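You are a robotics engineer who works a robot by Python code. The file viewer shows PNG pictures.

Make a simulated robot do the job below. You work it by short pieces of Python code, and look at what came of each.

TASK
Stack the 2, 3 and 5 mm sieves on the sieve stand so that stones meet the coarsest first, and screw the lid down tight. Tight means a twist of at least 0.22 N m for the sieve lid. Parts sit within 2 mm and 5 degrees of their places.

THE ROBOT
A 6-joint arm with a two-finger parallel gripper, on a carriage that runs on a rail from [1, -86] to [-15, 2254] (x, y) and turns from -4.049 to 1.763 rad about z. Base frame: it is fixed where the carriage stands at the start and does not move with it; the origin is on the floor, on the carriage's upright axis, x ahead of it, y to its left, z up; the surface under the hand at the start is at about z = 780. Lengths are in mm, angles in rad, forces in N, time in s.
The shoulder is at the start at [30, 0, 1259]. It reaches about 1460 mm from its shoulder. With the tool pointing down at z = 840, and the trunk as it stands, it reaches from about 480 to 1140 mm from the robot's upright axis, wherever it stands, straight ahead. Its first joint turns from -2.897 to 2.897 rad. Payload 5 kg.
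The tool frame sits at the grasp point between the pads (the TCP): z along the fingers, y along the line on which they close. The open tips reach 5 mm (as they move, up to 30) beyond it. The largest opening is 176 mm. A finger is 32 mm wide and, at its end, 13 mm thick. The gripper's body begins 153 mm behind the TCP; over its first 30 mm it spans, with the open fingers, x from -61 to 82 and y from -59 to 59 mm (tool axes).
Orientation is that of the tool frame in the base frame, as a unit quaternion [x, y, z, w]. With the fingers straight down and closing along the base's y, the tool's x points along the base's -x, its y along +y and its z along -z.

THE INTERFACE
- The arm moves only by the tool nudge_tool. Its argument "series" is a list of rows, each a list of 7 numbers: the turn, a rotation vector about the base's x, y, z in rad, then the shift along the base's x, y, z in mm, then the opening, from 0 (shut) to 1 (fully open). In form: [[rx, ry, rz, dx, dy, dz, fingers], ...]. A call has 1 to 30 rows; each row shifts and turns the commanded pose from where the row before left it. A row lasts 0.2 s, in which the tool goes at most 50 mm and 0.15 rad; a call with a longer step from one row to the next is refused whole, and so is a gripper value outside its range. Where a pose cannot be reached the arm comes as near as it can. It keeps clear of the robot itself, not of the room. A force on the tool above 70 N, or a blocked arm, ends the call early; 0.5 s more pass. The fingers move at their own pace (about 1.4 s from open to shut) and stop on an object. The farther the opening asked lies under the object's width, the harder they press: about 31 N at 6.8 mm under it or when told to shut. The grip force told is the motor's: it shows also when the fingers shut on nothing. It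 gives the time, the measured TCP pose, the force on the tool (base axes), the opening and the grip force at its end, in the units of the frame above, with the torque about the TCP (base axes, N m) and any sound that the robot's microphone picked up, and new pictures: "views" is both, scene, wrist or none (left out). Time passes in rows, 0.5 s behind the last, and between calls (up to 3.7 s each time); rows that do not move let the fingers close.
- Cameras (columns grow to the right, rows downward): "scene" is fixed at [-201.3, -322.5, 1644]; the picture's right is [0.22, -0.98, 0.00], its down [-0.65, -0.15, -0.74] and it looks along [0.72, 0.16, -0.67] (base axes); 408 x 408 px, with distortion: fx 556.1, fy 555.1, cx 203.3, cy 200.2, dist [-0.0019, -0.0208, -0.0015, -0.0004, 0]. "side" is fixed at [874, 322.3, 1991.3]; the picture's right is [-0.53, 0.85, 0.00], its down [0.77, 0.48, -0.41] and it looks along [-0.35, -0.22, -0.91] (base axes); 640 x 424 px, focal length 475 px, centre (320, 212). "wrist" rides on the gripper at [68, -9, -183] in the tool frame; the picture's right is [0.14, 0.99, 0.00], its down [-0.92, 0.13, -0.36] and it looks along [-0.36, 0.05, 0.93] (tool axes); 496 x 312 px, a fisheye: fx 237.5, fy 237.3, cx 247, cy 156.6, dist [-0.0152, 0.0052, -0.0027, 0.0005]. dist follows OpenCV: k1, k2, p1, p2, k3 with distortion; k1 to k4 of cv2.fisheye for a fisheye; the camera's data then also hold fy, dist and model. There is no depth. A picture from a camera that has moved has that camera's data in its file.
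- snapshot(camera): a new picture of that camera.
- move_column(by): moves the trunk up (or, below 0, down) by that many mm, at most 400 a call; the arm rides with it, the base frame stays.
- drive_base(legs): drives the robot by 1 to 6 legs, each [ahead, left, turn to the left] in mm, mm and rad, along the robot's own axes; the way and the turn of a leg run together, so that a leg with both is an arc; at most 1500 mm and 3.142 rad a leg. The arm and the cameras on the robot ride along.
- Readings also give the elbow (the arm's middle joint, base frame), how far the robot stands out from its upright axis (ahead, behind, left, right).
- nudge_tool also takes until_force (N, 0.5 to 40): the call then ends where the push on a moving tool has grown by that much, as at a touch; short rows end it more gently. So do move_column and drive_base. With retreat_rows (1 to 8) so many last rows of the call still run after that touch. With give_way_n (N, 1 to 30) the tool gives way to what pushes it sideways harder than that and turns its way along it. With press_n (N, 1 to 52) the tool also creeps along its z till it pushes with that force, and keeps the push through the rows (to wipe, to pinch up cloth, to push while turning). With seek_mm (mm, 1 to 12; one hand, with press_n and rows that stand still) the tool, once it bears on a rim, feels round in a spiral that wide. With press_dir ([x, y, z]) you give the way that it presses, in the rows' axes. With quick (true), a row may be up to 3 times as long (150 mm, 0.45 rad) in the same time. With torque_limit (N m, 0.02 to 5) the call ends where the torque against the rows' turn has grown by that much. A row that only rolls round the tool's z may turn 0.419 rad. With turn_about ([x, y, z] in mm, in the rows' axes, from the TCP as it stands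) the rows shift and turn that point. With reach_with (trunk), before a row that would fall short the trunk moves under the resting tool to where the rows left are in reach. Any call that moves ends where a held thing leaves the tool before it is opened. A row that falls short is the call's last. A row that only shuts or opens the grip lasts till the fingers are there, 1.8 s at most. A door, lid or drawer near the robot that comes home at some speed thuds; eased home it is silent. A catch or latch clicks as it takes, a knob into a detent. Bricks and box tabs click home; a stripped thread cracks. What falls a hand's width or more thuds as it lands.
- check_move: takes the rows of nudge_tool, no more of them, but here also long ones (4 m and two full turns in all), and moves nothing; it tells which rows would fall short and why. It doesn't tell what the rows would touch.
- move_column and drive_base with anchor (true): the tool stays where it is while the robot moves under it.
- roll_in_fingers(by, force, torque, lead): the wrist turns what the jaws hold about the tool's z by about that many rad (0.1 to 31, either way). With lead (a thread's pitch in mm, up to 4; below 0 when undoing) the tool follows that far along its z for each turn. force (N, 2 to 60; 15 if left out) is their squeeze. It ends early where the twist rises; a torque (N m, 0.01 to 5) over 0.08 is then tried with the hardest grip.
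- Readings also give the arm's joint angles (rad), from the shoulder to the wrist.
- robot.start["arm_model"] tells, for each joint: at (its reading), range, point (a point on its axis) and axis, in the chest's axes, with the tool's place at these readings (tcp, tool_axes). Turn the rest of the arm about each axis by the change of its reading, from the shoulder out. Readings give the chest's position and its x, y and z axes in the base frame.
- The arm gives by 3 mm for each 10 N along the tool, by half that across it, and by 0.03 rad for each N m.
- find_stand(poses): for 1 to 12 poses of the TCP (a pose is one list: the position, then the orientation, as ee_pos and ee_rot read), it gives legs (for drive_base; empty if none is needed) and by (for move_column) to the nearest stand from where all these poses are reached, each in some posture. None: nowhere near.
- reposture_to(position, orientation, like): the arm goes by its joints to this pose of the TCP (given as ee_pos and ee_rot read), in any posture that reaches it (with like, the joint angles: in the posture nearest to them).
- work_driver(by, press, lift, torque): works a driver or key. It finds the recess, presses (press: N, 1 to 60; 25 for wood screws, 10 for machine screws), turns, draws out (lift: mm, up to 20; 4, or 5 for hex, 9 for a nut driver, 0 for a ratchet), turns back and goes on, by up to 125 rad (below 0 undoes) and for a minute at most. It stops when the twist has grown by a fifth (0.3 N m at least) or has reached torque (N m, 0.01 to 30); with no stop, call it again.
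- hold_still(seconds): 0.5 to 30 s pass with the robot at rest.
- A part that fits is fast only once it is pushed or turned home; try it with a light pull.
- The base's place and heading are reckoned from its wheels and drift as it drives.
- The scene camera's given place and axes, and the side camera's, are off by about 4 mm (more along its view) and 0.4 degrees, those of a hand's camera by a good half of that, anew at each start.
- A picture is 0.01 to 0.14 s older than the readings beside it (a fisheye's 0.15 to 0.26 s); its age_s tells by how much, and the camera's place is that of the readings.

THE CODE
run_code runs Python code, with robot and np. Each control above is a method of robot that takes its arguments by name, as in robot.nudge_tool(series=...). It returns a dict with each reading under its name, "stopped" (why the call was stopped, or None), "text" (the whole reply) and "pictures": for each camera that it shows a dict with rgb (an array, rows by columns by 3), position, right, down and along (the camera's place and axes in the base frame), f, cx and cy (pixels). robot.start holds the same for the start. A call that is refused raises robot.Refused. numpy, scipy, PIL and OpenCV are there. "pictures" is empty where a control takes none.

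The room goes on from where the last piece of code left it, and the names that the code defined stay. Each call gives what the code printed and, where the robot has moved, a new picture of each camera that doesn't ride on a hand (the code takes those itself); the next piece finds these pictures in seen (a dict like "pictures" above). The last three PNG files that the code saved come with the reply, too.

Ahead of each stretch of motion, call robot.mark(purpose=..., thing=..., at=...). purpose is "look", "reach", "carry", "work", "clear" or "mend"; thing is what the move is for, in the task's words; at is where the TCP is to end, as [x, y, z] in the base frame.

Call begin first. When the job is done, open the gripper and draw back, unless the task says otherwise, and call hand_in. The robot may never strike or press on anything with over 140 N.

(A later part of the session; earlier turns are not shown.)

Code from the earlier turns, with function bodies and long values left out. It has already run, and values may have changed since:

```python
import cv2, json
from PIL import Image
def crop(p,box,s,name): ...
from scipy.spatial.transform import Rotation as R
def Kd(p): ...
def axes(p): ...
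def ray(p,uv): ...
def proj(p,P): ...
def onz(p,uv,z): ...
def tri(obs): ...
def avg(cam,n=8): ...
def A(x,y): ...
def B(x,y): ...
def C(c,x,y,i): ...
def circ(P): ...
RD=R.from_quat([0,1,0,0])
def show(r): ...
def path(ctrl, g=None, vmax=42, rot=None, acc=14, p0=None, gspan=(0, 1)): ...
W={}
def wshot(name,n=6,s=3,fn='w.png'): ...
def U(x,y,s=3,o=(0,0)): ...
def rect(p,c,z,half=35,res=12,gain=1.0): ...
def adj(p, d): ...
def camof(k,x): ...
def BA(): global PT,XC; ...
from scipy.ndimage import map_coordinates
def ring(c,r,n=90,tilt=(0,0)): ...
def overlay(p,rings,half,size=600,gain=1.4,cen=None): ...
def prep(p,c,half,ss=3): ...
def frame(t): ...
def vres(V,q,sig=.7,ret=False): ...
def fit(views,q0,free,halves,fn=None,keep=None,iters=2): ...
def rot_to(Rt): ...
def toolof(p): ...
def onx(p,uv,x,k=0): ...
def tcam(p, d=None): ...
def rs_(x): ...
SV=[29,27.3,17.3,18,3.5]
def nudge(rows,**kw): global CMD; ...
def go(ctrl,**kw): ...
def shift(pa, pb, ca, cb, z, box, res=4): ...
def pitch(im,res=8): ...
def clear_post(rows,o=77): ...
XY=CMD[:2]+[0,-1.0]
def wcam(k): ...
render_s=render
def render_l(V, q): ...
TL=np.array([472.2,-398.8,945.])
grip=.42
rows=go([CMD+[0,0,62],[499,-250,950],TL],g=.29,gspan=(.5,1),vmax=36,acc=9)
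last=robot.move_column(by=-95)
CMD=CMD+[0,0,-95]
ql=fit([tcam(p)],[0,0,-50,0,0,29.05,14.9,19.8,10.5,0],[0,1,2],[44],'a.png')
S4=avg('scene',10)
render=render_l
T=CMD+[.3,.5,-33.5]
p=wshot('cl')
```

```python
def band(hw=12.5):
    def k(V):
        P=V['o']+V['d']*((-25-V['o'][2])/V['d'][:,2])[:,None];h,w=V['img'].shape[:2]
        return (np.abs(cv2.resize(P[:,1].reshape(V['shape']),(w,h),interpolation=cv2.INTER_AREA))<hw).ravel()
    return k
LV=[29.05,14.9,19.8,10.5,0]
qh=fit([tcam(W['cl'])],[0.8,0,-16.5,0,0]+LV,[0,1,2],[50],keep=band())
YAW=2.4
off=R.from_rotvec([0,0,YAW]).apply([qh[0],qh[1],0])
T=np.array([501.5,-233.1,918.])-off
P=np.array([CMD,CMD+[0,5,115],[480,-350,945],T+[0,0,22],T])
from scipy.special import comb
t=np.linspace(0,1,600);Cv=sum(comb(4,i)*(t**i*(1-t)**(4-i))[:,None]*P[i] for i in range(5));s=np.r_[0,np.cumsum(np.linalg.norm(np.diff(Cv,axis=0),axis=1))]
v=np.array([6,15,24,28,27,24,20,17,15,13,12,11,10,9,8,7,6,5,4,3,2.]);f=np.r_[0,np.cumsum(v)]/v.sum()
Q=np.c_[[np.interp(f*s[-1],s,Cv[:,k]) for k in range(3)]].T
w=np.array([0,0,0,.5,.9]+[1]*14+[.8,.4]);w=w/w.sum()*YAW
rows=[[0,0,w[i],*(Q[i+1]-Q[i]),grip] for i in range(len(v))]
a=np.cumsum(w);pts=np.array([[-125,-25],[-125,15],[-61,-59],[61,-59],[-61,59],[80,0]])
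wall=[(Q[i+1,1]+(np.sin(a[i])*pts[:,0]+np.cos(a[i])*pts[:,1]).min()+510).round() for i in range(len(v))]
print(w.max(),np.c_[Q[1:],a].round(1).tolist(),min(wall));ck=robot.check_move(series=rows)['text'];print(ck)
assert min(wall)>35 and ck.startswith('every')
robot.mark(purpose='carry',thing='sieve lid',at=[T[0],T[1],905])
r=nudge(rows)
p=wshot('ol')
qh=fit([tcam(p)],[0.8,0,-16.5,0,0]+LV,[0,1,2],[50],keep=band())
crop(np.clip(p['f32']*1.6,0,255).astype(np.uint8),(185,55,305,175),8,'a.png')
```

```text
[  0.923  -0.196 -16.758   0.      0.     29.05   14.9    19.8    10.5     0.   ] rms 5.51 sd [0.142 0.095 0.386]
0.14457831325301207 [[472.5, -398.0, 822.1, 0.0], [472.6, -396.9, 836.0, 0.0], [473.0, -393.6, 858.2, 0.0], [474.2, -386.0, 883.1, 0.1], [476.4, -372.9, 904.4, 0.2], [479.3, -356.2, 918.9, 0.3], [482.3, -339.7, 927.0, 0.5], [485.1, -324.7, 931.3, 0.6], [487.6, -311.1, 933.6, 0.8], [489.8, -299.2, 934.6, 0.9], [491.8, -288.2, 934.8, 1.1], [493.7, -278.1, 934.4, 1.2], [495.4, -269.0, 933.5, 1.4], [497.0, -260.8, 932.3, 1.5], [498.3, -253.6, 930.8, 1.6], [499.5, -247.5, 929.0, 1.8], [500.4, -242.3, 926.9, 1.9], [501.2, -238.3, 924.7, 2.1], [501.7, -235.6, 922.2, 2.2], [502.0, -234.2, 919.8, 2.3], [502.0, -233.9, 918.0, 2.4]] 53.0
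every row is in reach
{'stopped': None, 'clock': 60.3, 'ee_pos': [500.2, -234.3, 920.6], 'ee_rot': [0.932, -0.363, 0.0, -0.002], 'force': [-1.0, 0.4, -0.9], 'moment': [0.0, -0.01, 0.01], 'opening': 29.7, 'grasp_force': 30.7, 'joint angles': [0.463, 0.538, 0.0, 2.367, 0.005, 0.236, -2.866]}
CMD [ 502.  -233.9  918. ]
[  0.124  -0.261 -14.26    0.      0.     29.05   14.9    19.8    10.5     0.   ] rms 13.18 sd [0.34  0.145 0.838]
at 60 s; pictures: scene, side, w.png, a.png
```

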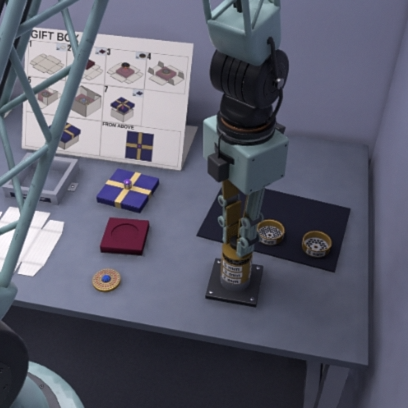

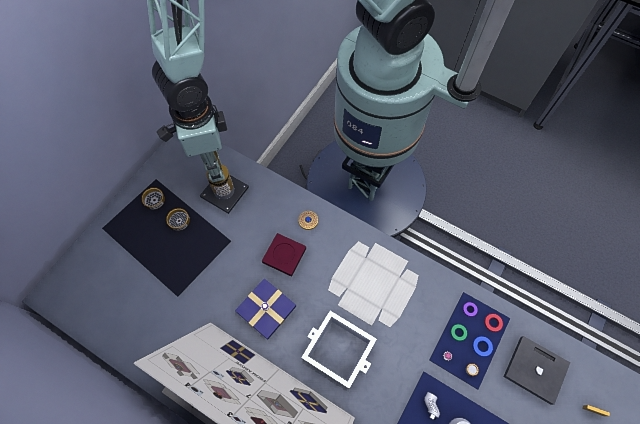

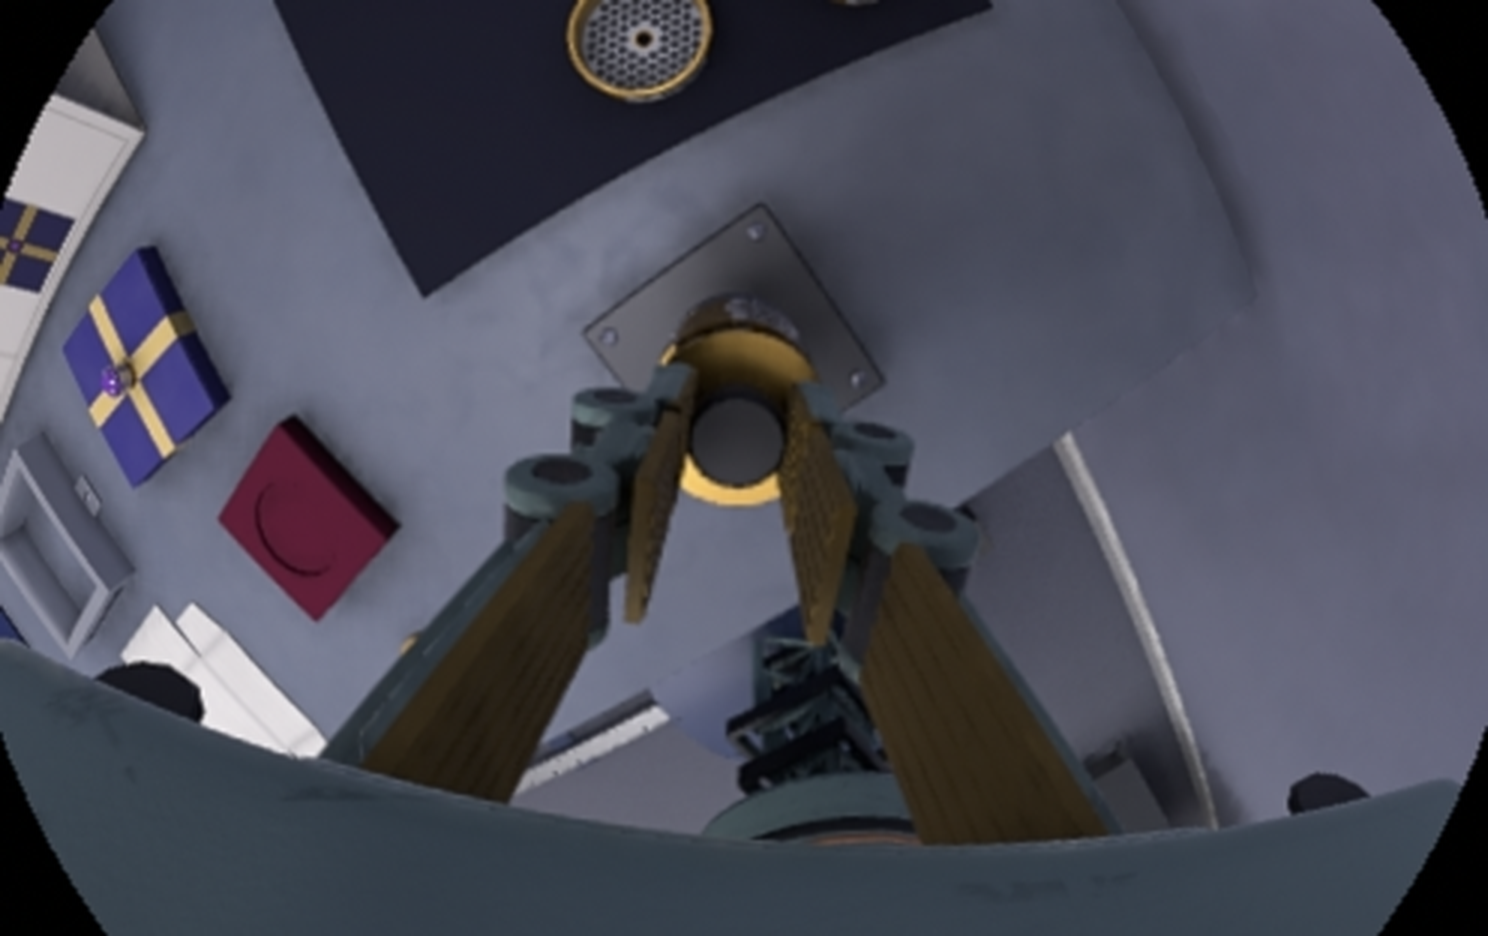

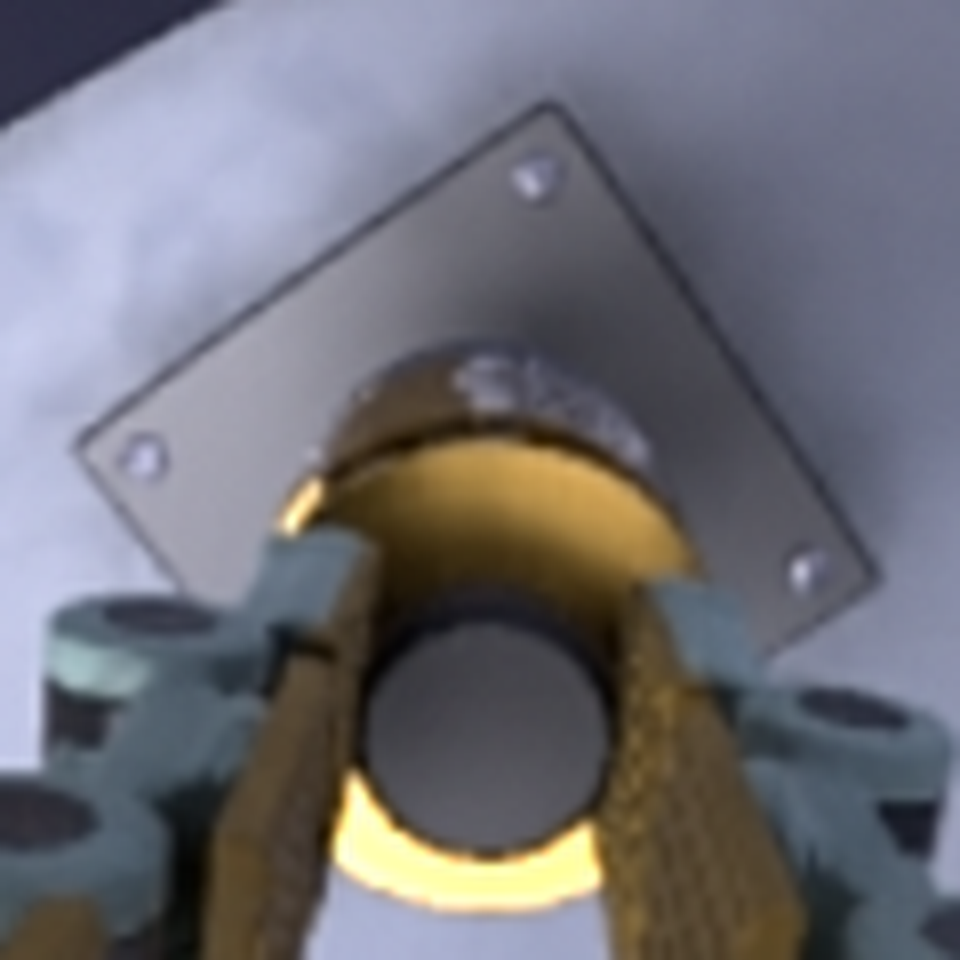

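```python
from scipy.optimize import minimize
def plate(p,x0,segs,h=None):
    g=np.log(p['f32'].mean(2)+10);g=cv2.GaussianBlur(g,(0,0),.5)-cv2.GaussianBlur(g,(0,0),1.5)
    def pts(x):
        hh=x[4] if h is None else h
        L=np.vstack([np.linspace(a,b,120) for a,b in segs])*hh;c,s=np.cos(x[3]/50),np.sin(x[3]/50)
        return np.c_[x[0]+c*L[:,0]-s*L[:,1],x[1]+s*L[:,0]+c*L[:,1],np.full(len(L),x0[2] if h is None else x[2])]
    def f(x):
        uv=proj(p,pts(x));return map_coordinates(g,[uv[:,1],uv[:,0]],order=1).mean()
    s=minimize(f,x0,method='Nelder-Mead',options=dict(initial_simplex=np.vstack([x0,np.array(x0)+np.eye(5)*.6]),xatol=.005,fatol=1e-7,maxiter=3000));print(s.x.round(2),round(s.fun,4));return s.x
xp=plate(tcam(W['p2']),[-37.5,15.4,-135,.3,49.5],[((-1,-.95),(-1,.95)),((-.95,1),(.95,1)),((-.95,-1),(.6,-1))])
tp=tcam(W['ol']);Cn=onz(tp,[U(*u,8,(185,55)) for u in[(75,448),(549,101),(879,578)]],-131);print(Cn.round(1),(Cn[0]+Cn[2])/2)
c=(Cn[0]+Cn[2])/2
xl=plate(tp,[c[0],c[1],-131,(-2.4+.01)*50,49.5],[((1,-.95),(1,.95)),((-.95,-1),(.95,-1)),((.95,1),(.5,1)),((-1,-.95),(-1,-.6))],h=xp[4])
xl2=plate(tp,[c[0],c[1],-131,(-2.4+.01)*50,49.5],[((1,-.95),(1,.95)),((-.95,-1),(.95,-1)),((.95,1),(.5,1)),((-1,-.95),(-1,-.6))])
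print(toolof(W['ol'])[0],(toolof(W['ol'])[1]*RD.inv()*R.from_rotvec([0,0,-2.4])).as_rotvec())
qh=fit([tp],[0.8,0,-16.6,0,0]+LV,[0,1],[50],'a.png',keep=band())
```

```text
[ -37.89   15.52 -134.38    0.25   48.9 ] -0.1044
[[  -1.7  -70.9 -131. ]
 [ -68.6   -0.4 -131. ]
 [   1.9   66.9 -131. ]] [   0.13444504   -1.99906776 -131.        ]
[   0.18   -2.16 -131.23 -119.31   49.99] -0.098
[   0.13   -2.17 -130.14 -119.31   48.86] -0.098
[ 500.01041349 -237.31873045  919.55247046] [ 0.00069679 -0.00129483 -0.00168278]
[  1.073  -0.154 -16.6     0.      0.     29.05   14.9    19.8    10.5     0.   ] rms 13.61 sd [0.069 0.142]
at 60 s; pictures: a.png
```

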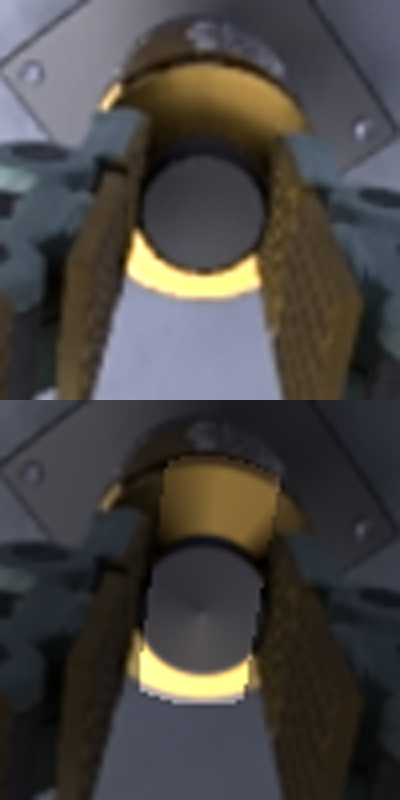

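```python
d=R.from_rotvec([0,0,YAW]).apply([-.4,-1.97,0])*.85
r=nudge([[0,0,0,d[0]*.6,d[1]*.6,-1,grip],[0,0,0,d[0]*.4,d[1]*.4,-1.7,grip],[0,0,0,0,0,-1.3,grip]])
p=wshot('ol2',s=2)
SG=[((1,-.95),(1,.95)),((-.95,-1),(.95,-1)),((.95,1),(.5,1)),((-1,-.95),(-1,-.6))]
xl=plate(tcam(p),[.5,-.3,-127,-119.3,49.5],SG,h=48.9)
crop(np.clip(p['f32']*1.6,0,255).astype(np.uint8),(185,55,305,175),8,'a.png')
```

```text
{'stopped': None, 'clock': 61.3, 'ee_pos': [502.4, -233.9, 914.1], 'ee_rot': [0.931, -0.364, 0.0, -0.002], 'force': [0.3, 0.6, -0.7], 'moment': [-0.02, 0.0, -0.01], 'opening': 29.7, 'grasp_force': 30.5, 'joint angles': [0.459, 0.548, 0.0, 2.367, 0.005, 0.227, -2.861]}
CMD [ 503.4 -232.9  914. ]
[   1.25   -0.07 -126.61 -119.42   49.13] -0.1018
at 61 s; pictures: scene, side, w.png, a.png
```

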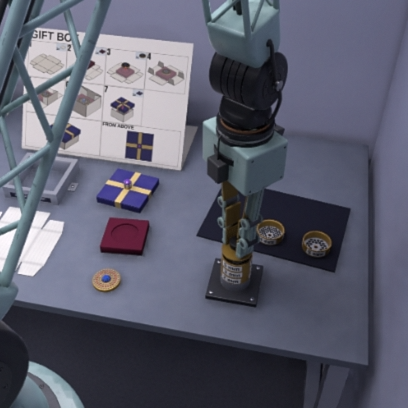

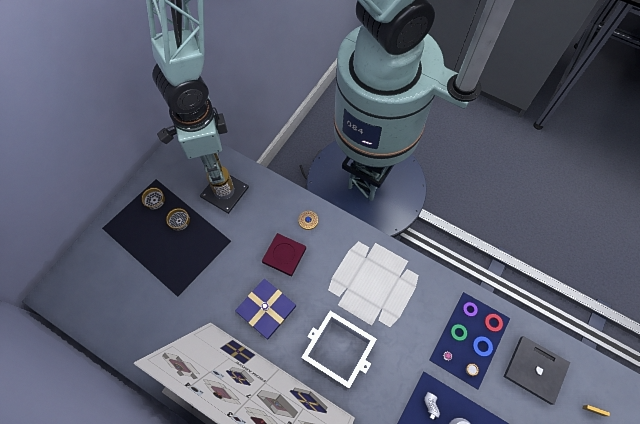

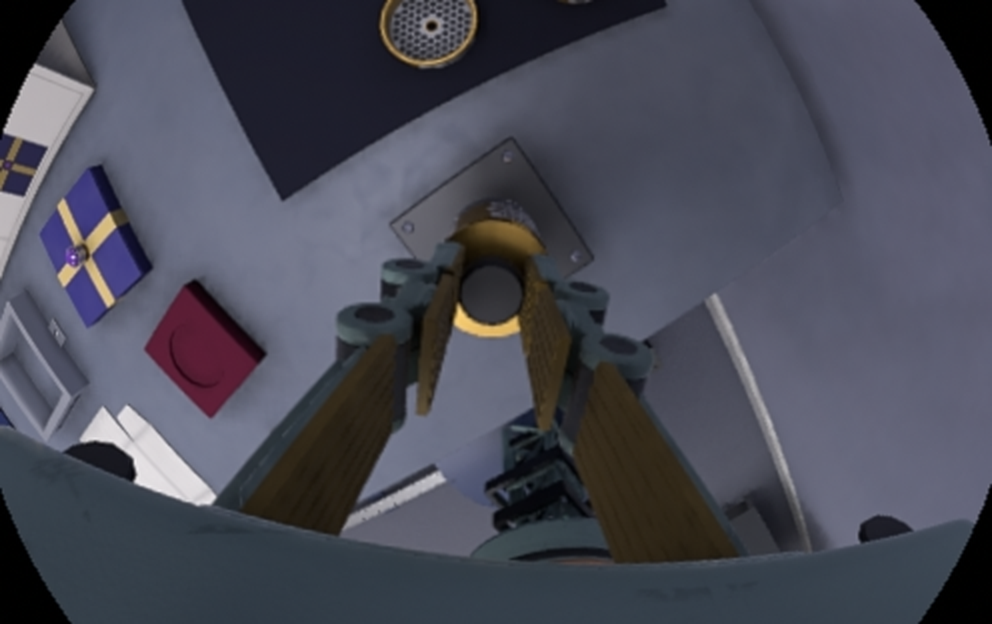

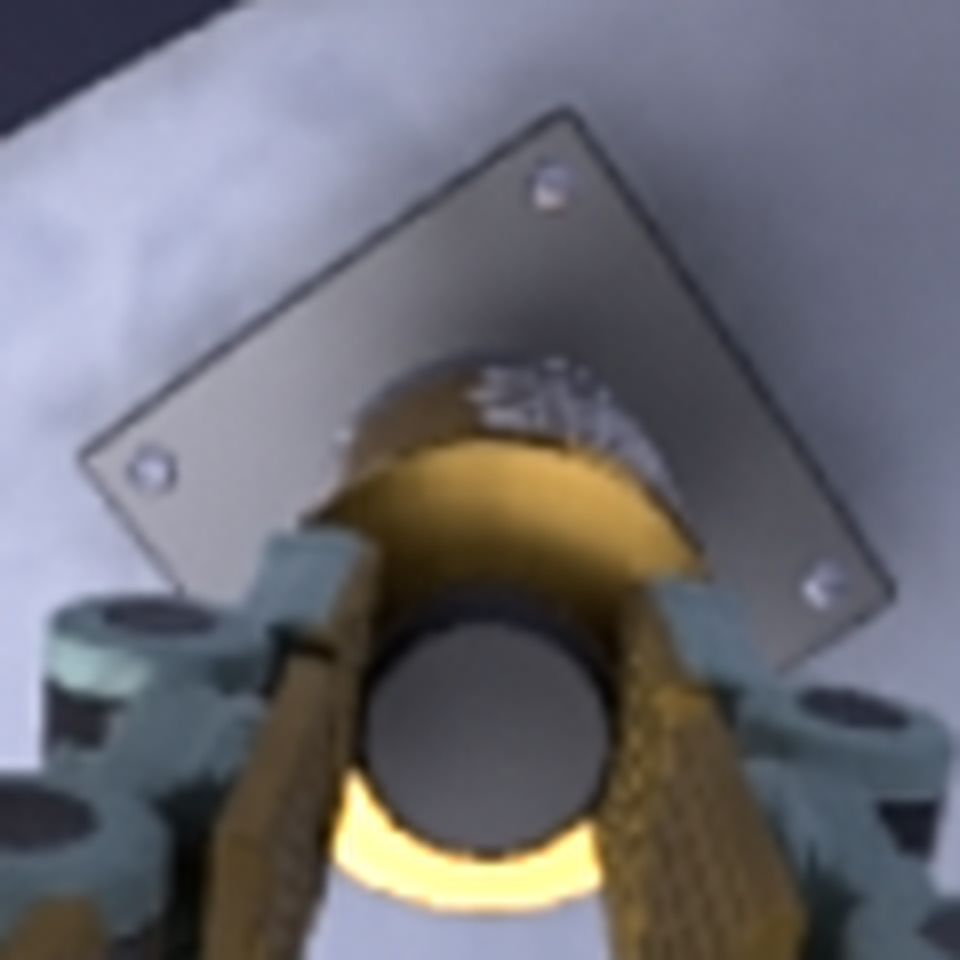

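```python
XY=CMD[:2]+[-.2,.15]
r=nudge([[0,0,0,-.2,.15,-1,grip]]+[[0,0,0,0,0,-1,grip]]*14,until_force=4)
p=wshot('dl',s=2);print(toolof(p)[0])
xl=plate(tcam(p),[1,-.2,-126.6+914.3-r['ee_pos'][2],-119.3,49.5],SG,h=48.9)
S5=avg('scene',10);crop(np.clip(S5['f32']*1.6,0,255).astype(np.uint8),(200,230,275,305),12,'a.png')
```

```text
{'stopped': "stopped in row 9: the force on the tool changed by as much as was asked; the commanded pose now lies on the row's line, as far along as the tool got", 'clock': 63.5, 'ee_pos': [501.8, -233.3, 907.5], 'ee_rot': [0.931, -0.364, 0.001, -0.001], 'force': [-1.4, -1.0, 1.1], 'moment': [0.0, -0.06, -0.02], 'opening': 29.7, 'grasp_force': 30.0, 'joint angles': [0.459, 0.56, 0.0, 2.37, 0.002, 0.209, -2.857]}
   stopped in row 9: the force on the tool changed by as much as was asked; the commanded pose now lies on the row's line, as far along as the tool got
CMD [ 501.8 -233.3  907.5]
[ 501.23660977 -236.02379479  907.32612266]
[   0.41   -0.3  -118.86 -119.43   50.18] -0.1
at 64 s; pictures: scene, side, w.png, a.png
```

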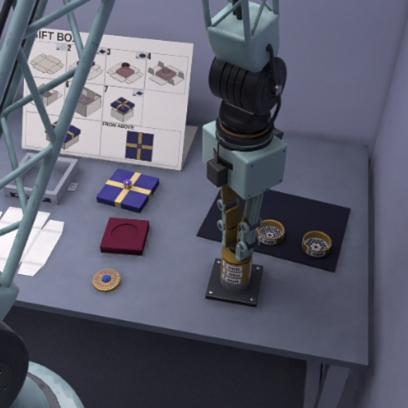

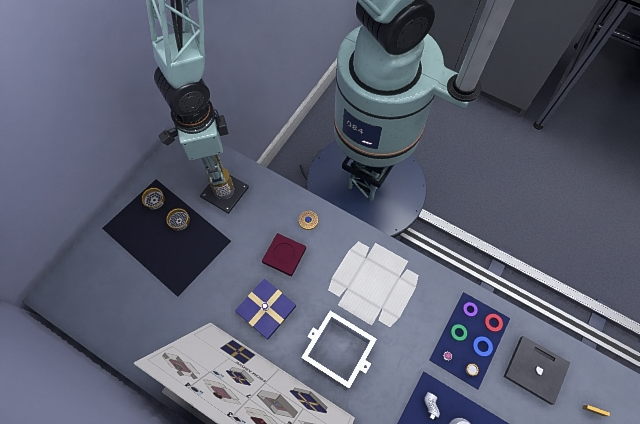

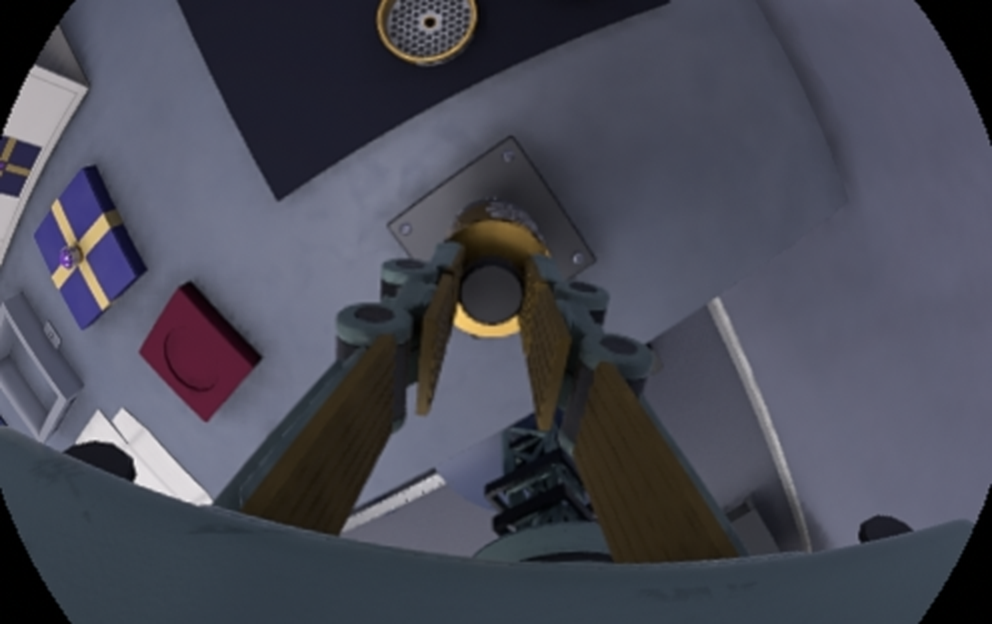

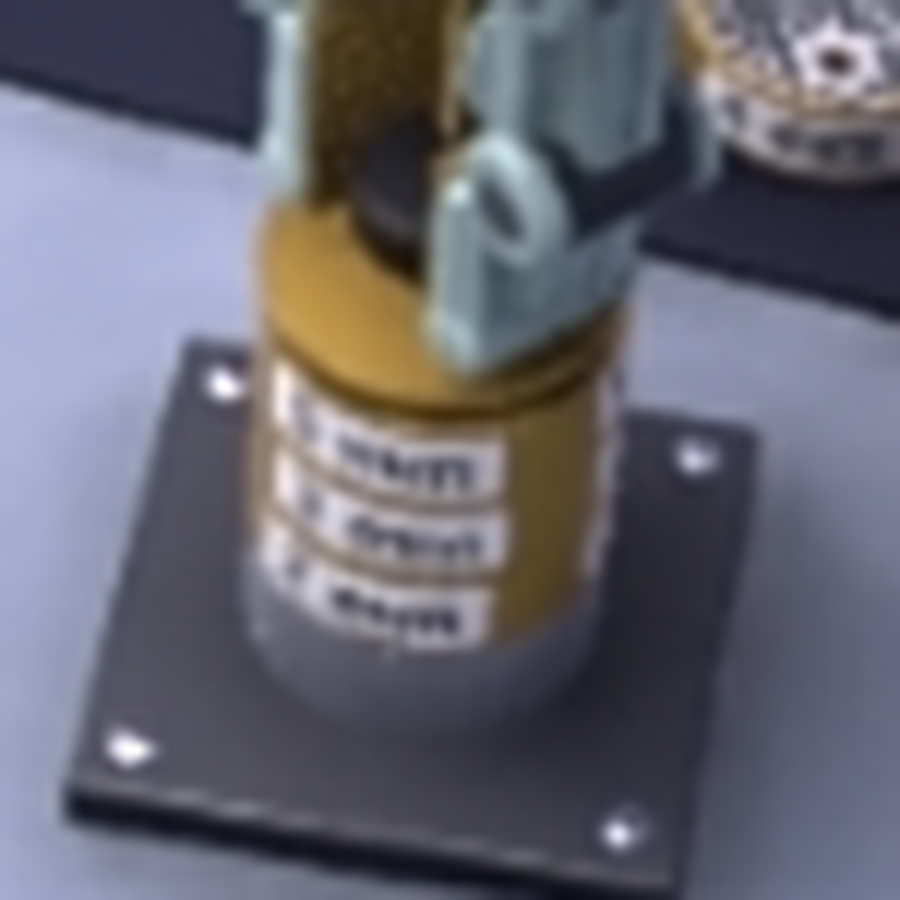

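```python
robot.mark(purpose='work',thing='sieve lid',at=[501.8,-233.2,904])
rows=[[0,0,-.1,0,0,0,grip]]+[[0,0,-.2,0,0,0,grip]]*28+[[0,0,-.1,0,0,0,grip]]
print(robot.check_move(series=rows)['text'])
try: r=nudge(rows,press_n=5,torque_limit=.16,turn_about=[-.33,.3,0])
except robot.Refused as e:
    print('refused',e);r=nudge(rows,press_n=5,torque_limit=.16)
p=wshot('t1',s=2);print(toolof(p)[0])
S5=avg('scene',10);crop(np.clip(S5['f32']*1.6,0,255).astype(np.uint8),(200,230,275,305),12,'a.png')
```

```text
every row is in reach
{'stopped': None, 'clock': 69.9, 'ee_pos': [501.5, -232.7, 907.2], 'ee_rot': [0.991, -0.13, 0.0, 0.001], 'force': [-0.6, -1.1, 4.0], 'moment': [0.04, 0.01, 0.01], 'opening': 29.7, 'grasp_force': 30.3, 'joint angles': [0.457, 0.562, 0.0, 2.37, -0.007, 0.209, 2.951]}
CMD [ 501.5 -232.7  907.2]
[ 501.16198643 -234.74621324  906.3140508 ]
at 70 s; pictures: scene, side, w.png, a.png
```

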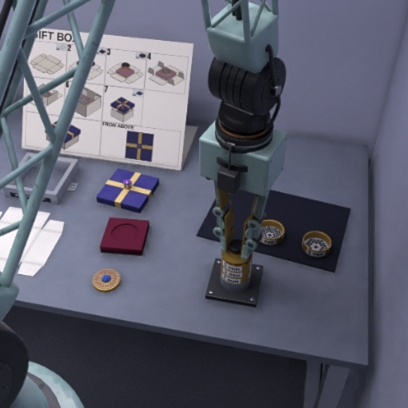

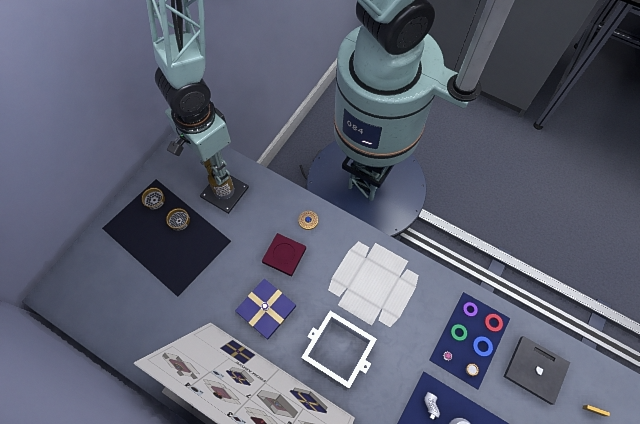

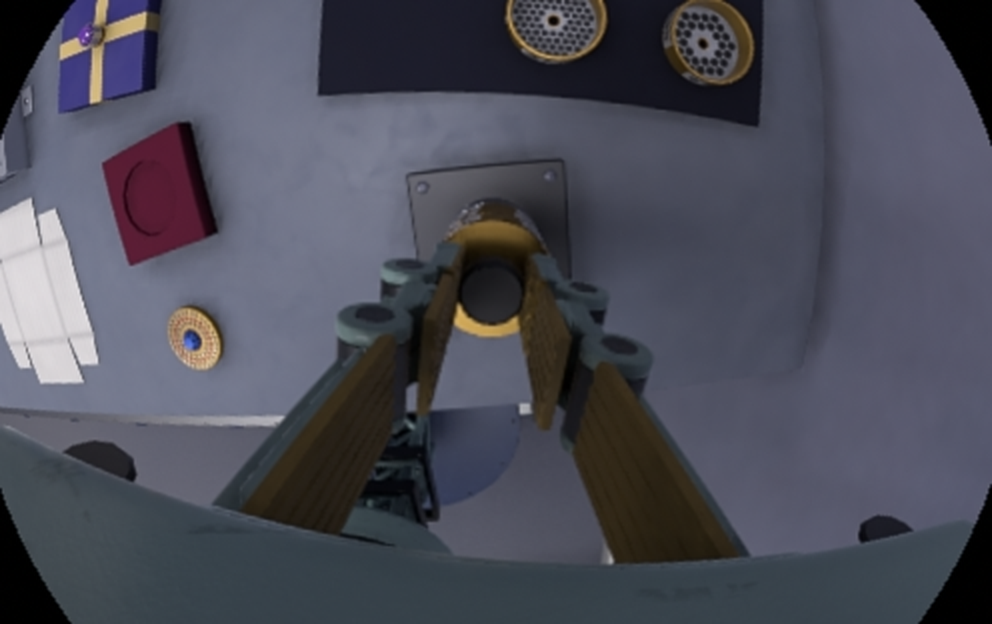

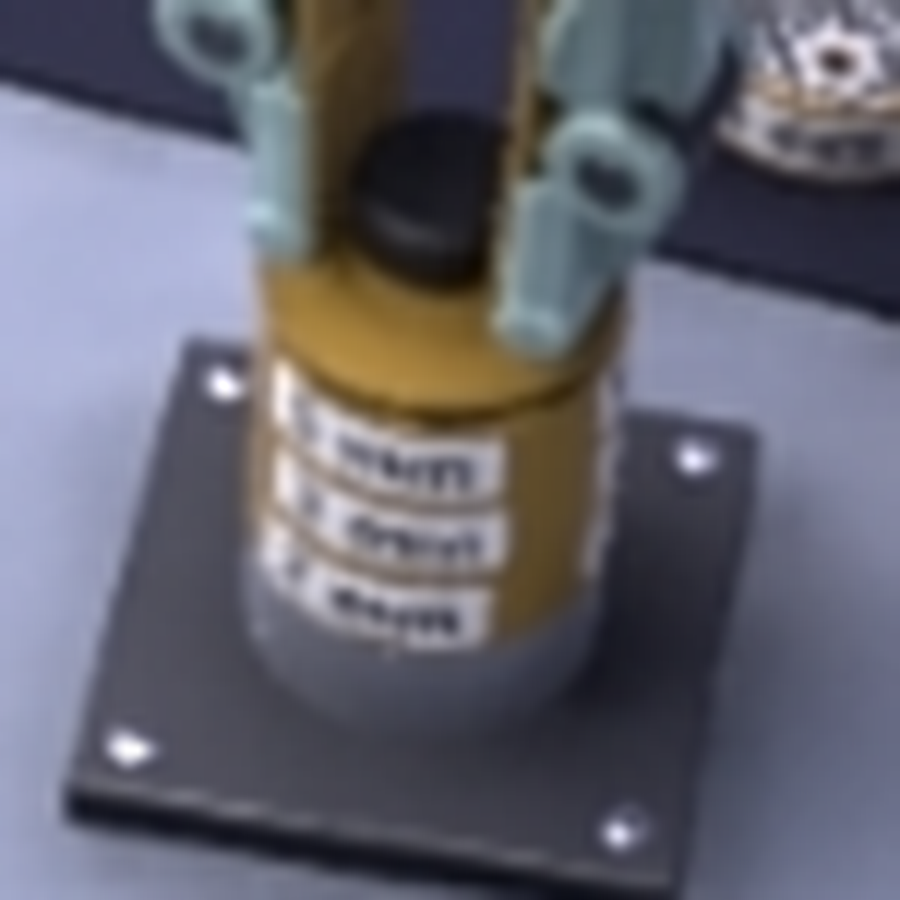

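```python
def rewind(g=.145):
    rows=[[0,0,0,0,0,0,.24]]+[[0,0,.09,0,0,1.2,.24]]+[[0,0,.29,0,0,0,.24]]+[[0,0,.4,0,0,0,.24]]*13+[[0,0,.22,0,0,0,.24]]+[[0,0,0,0,0,0,g]]
    print(np.array(rows)[:,2].sum());return nudge(rows)
r=rewind()
p=wshot('r1',s=2);print(toolof(p)[0])
xl=plate(tcam(p),[.6,-.2,-118.5,-119.3,49.5],SG,h=48.9)
qh=fit([tcam(p)],[0.8,0,-16.6,0,0]+LV,[0,1],[50],keep=band())
```

```text
5.8
{'stopped': None, 'clock': 75.8, 'ee_pos': [501.2, -232.8, 907.0], 'ee_rot': [0.932, -0.364, 0.001, 0.001], 'force': [-0.9, -1.4, 0.5], 'moment': [0.0, -0.02, -0.01], 'opening': 29.9, 'grasp_force': 14.1, 'joint angles': [0.457, 0.562, 0.0, 2.37, -0.007, 0.208, -2.847]}
CMD [ 501.5 -232.7  908.4]
[ 501.35674008 -235.88622396  905.79819899]
[   0.21   -0.5  -117.67 -119.44   50.14] -0.1027
[  0.992  -0.17  -16.6     0.      0.     29.05   14.9    19.8    10.5     0.   ] rms 13.69 sd [0.07  0.147]
at 76 s; pictures: scene, side, w.png
```

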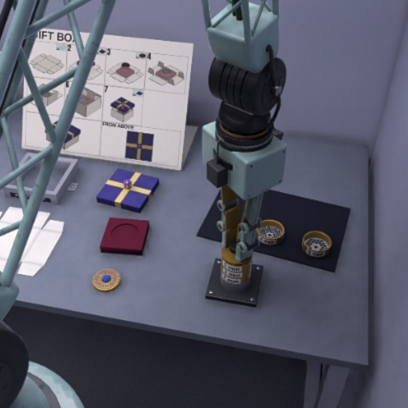

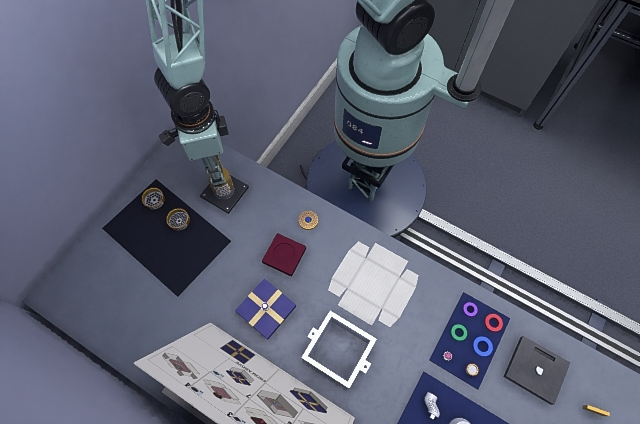

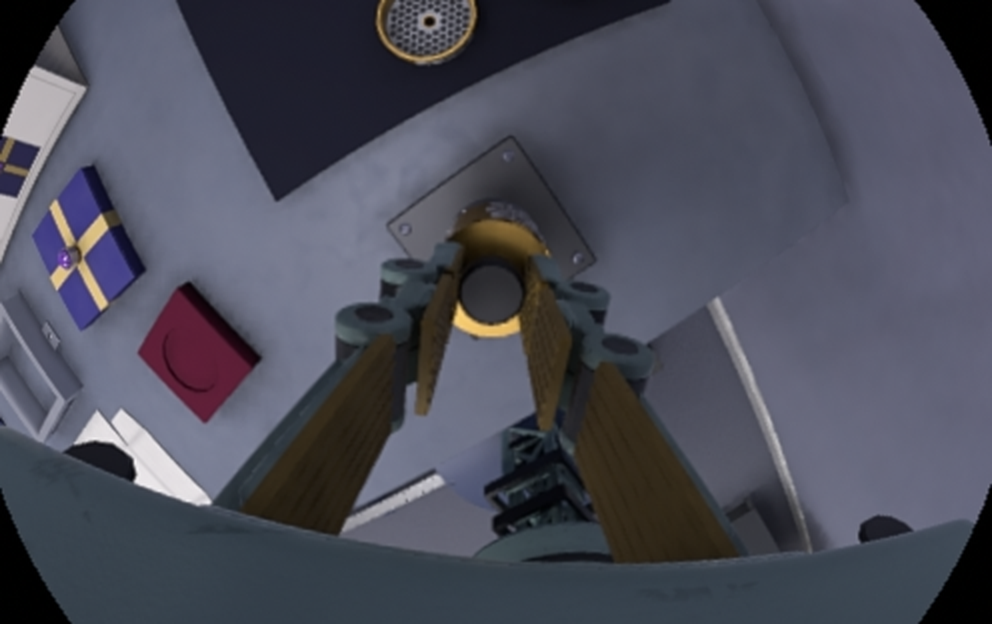

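```python
def stroke(name):
    rows=[[0,0,-.1,0,0,0,grip]]+[[0,0,-.2,0,0,0,grip]]*28+[[0,0,-.1,0,0,0,grip]]
    r=nudge(rows,press_n=4,torque_limit=.13,turn_about=[-.25,.22,0])
    p=wshot(name,s=2);print(toolof(p)[0])
    S5=avg('scene',10);crop(np.clip(S5['f32']*1.6,0,255).astype(np.uint8),(200,230,275,305),12,'a.png');return r
r=stroke('t2')
```

```text
{'stopped': None, 'clock': 82.3, 'ee_pos': [501.6, -233.2, 904.6], 'ee_rot': [0.991, -0.133, 0.0, -0.001], 'force': [1.2, 3.2, 3.4], 'moment': [0.38, -0.13, 0.04], 'opening': 29.9, 'grasp_force': 14.6, 'joint angles': [0.457, 0.564, 0.0, 2.37, 0.0, 0.206, 2.95]}
CMD [ 501.6 -233.2  904.6]
[ 503.88837835 -235.31175736  905.31936972]
at 82 s; pictures: scene, side, w.png, a.png
```

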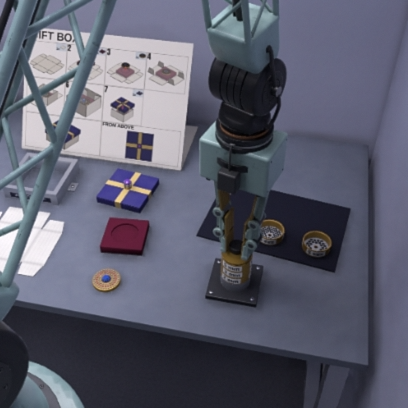

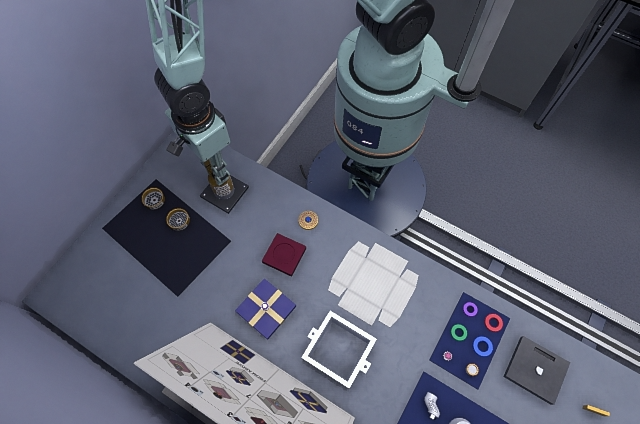

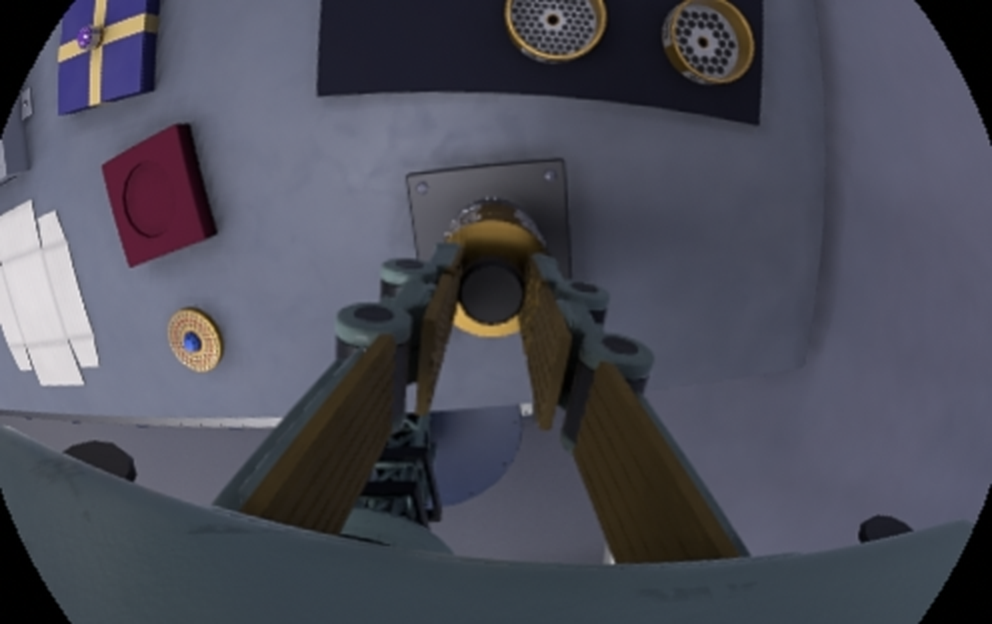

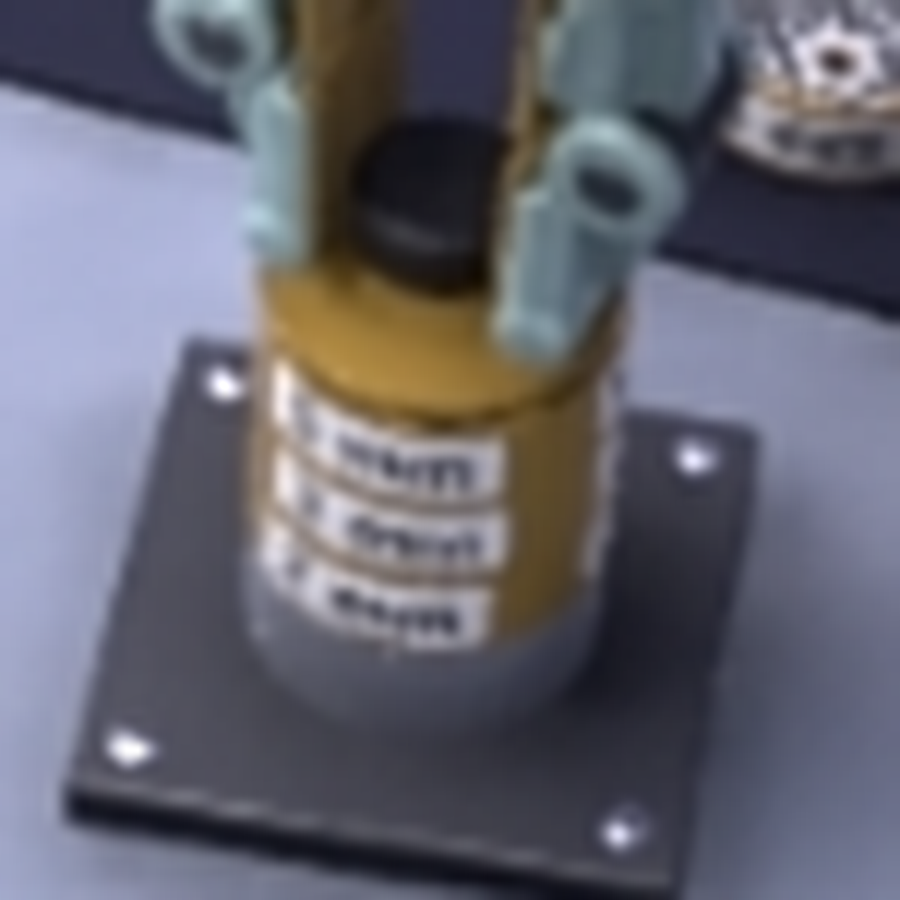

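```python
r=rewind()
assert r['stopped'] is None and 29<r['opening']<31
r=stroke('t3')
```

```text
5.8
{'stopped': None, 'clock': 87.6, 'ee_pos': [501.7, -233.5, 904.1], 'ee_rot': [0.932, -0.363, 0.0, 0.001], 'force': [-2.9, -2.8, -0.1], 'moment': [-0.04, -0.02, -0.02], 'opening': 29.6, 'grasp_force': 9.5, 'joint angles': [0.456, 0.565, 0.0, 2.368, -0.014, 0.209, -2.841]}
CMD [ 501.6 -233.2  905.8]
{'stopped': None, 'clock': 94.0, 'ee_pos': [502.3, -231.8, 903.3], 'ee_rot': [0.991, -0.132, 0.003, -0.001], 'force': [0.3, -1.2, 5.3], 'moment': [0.0, 0.0, 0.01], 'opening': 29.6, 'grasp_force': 14.4, 'joint angles': [0.459, 0.567, 0.0, 2.374, 0.016, 0.197, 2.93]}
CMD [ 502.3 -231.8  903.3]
[ 503.66931738 -235.58475495  902.19872481]
at 94 s; pictures: scene, side, w.png, a.png
```

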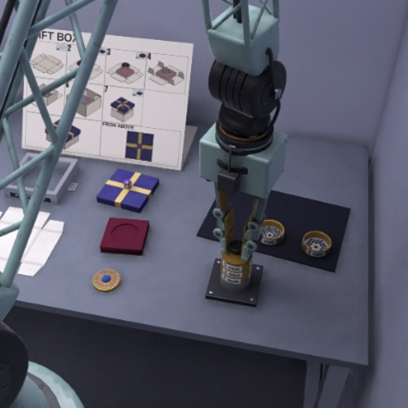

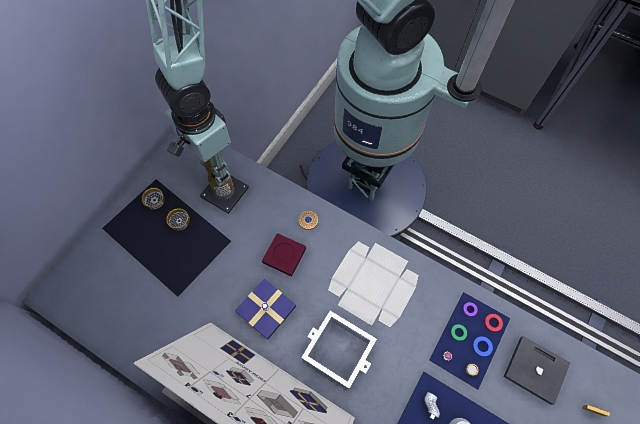

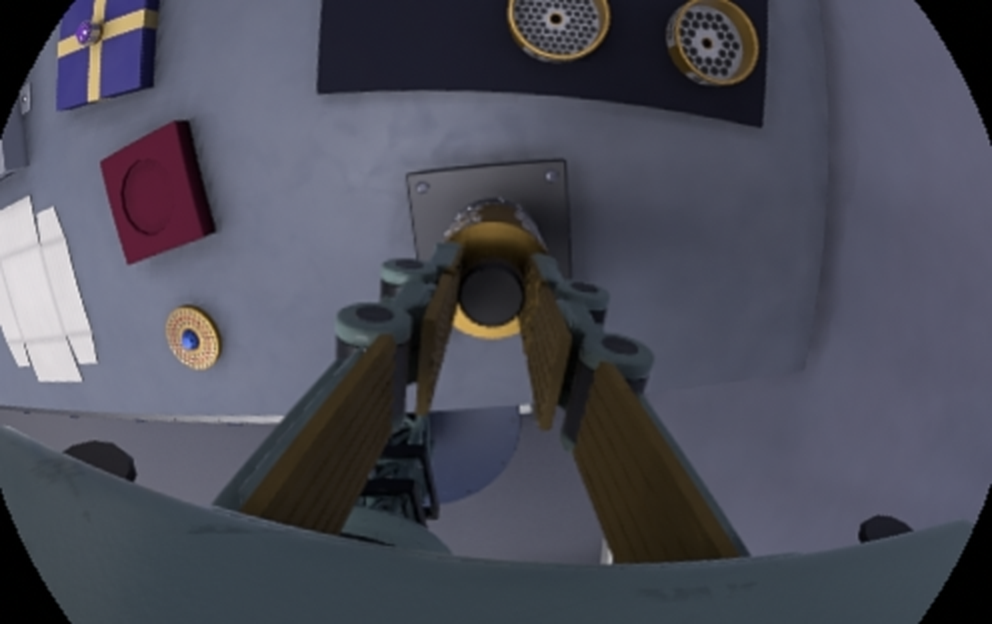

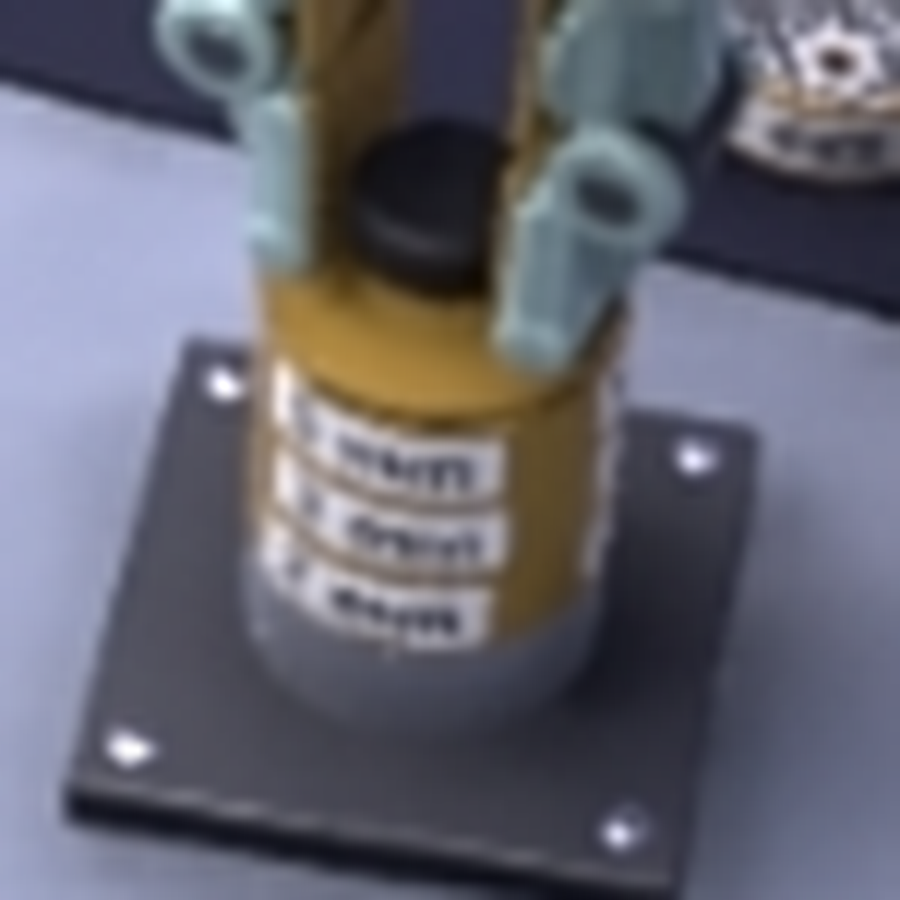

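```python
for k in ('dl','t1','r1','t2','t3'):
    print(k,end=' ');q=fit([tcam(W[k])],[0.8,0,-16.6,0,0]+LV,[0,1],[50],keep=band())
    if k[0]=='t': plate(tcam(W[k]),[.6,-.2,-117,(3.4+.01)*50,49.5],[((1,-.95),(1,.95)),((.95,-1),(0,-1)),((.95,1),(.1,1))],h=48.9)
S5=avg('scene',16);sc=adj(S5,XC[:6])
Image.fromarray(overlay(sc,[ring([501.2,-233.2,868],29,60),ring([501.2,-233.2,872],29,60),ring([501.2,-233.2,892],15,30)],24,960,1.6)).save('a.png')
```

```text
dl [  1.026  -0.145 -16.6     0.      0.     29.05   14.9    19.8    10.5     0.   ] rms 13.22 sd [0.069 0.14 ]
t1 [  0.963  -0.215 -16.6     0.      0.     29.05   14.9    19.8    10.5     0.   ] rms 13.71 sd [0.083 0.167]
[   0.13   -0.71 -117.9   168.5    52.03] -0.1396
r1 [  0.992  -0.17  -16.6     0.      0.     29.05   14.9    19.8    10.5     0.   ] rms 13.69 sd [0.07  0.147]
t2 [  0.888  -0.312 -16.6     0.      0.     29.05   14.9    19.8    10.5     0.   ] rms 13.89 sd [0.083 0.176]
[   0.07   -0.55 -116.88  168.78   50.46] -0.1336
t3 [  1.886  -0.159 -16.6     0.      0.     29.05   14.9    19.8    10.5     0.   ] rms 12.96 sd [0.076 0.148]
[  -0.2    -0.38 -114.74  168.48   51.56] -0.1339
at 94 s; pictures: a.png
```

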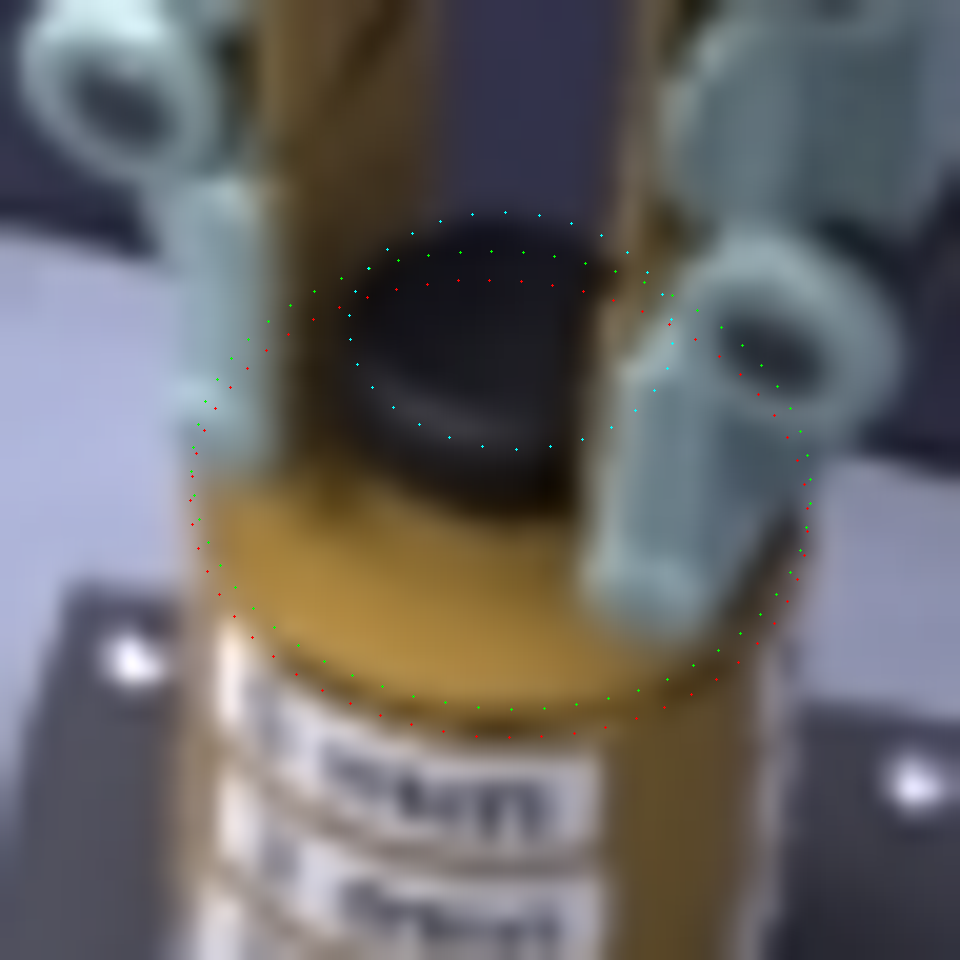

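```python
def rewind(g=.14,dz=2.7):
    rows=[[0,0,0,0,0,0,.24]]+[[0,0,.09,0,0,dz,.24]]+[[0,0,.29,0,0,0,.24]]+[[0,0,.4,0,0,0,.24]]*13+[[0,0,.22,0,0,0,.24]]+[[0,0,0,0,0,0,g]]
    return nudge(rows)
r=rewind()
assert r['stopped'] is None and 29<r['opening']<31
r=stroke('t4')
```

```text
{'stopped': None, 'clock': 99.9, 'ee_pos': [503.5, -233.0, 905.2], 'ee_rot': [0.932, -0.362, 0.002, 0.002], 'force': [0.4, -4.5, -0.6], 'moment': [-0.3, -0.1, -0.04], 'opening': 30.1, 'grasp_force': 17.4, 'joint angles': [0.456, 0.564, 0.0, 2.374, -0.017, 0.197, -2.841]}
CMD [ 502.3 -231.8  906. ]
{'stopped': None, 'clock': 106.3, 'ee_pos': [502.4, -233.2, 903.1], 'ee_rot': [0.992, -0.129, -0.002, -0.002], 'force': [-4.4, -2.3, 5.5], 'moment': [0.0, 0.05, 0.07], 'opening': 29.6, 'grasp_force': 18.1, 'joint angles': [0.459, 0.569, 0.0, 2.367, 0.009, 0.211, 2.932]}
CMD [ 502.4 -233.2  903.1]
[ 502.92997936 -234.75032594  903.8027901 ]
at 106 s; pictures: scene, side, w.png, a.png
```

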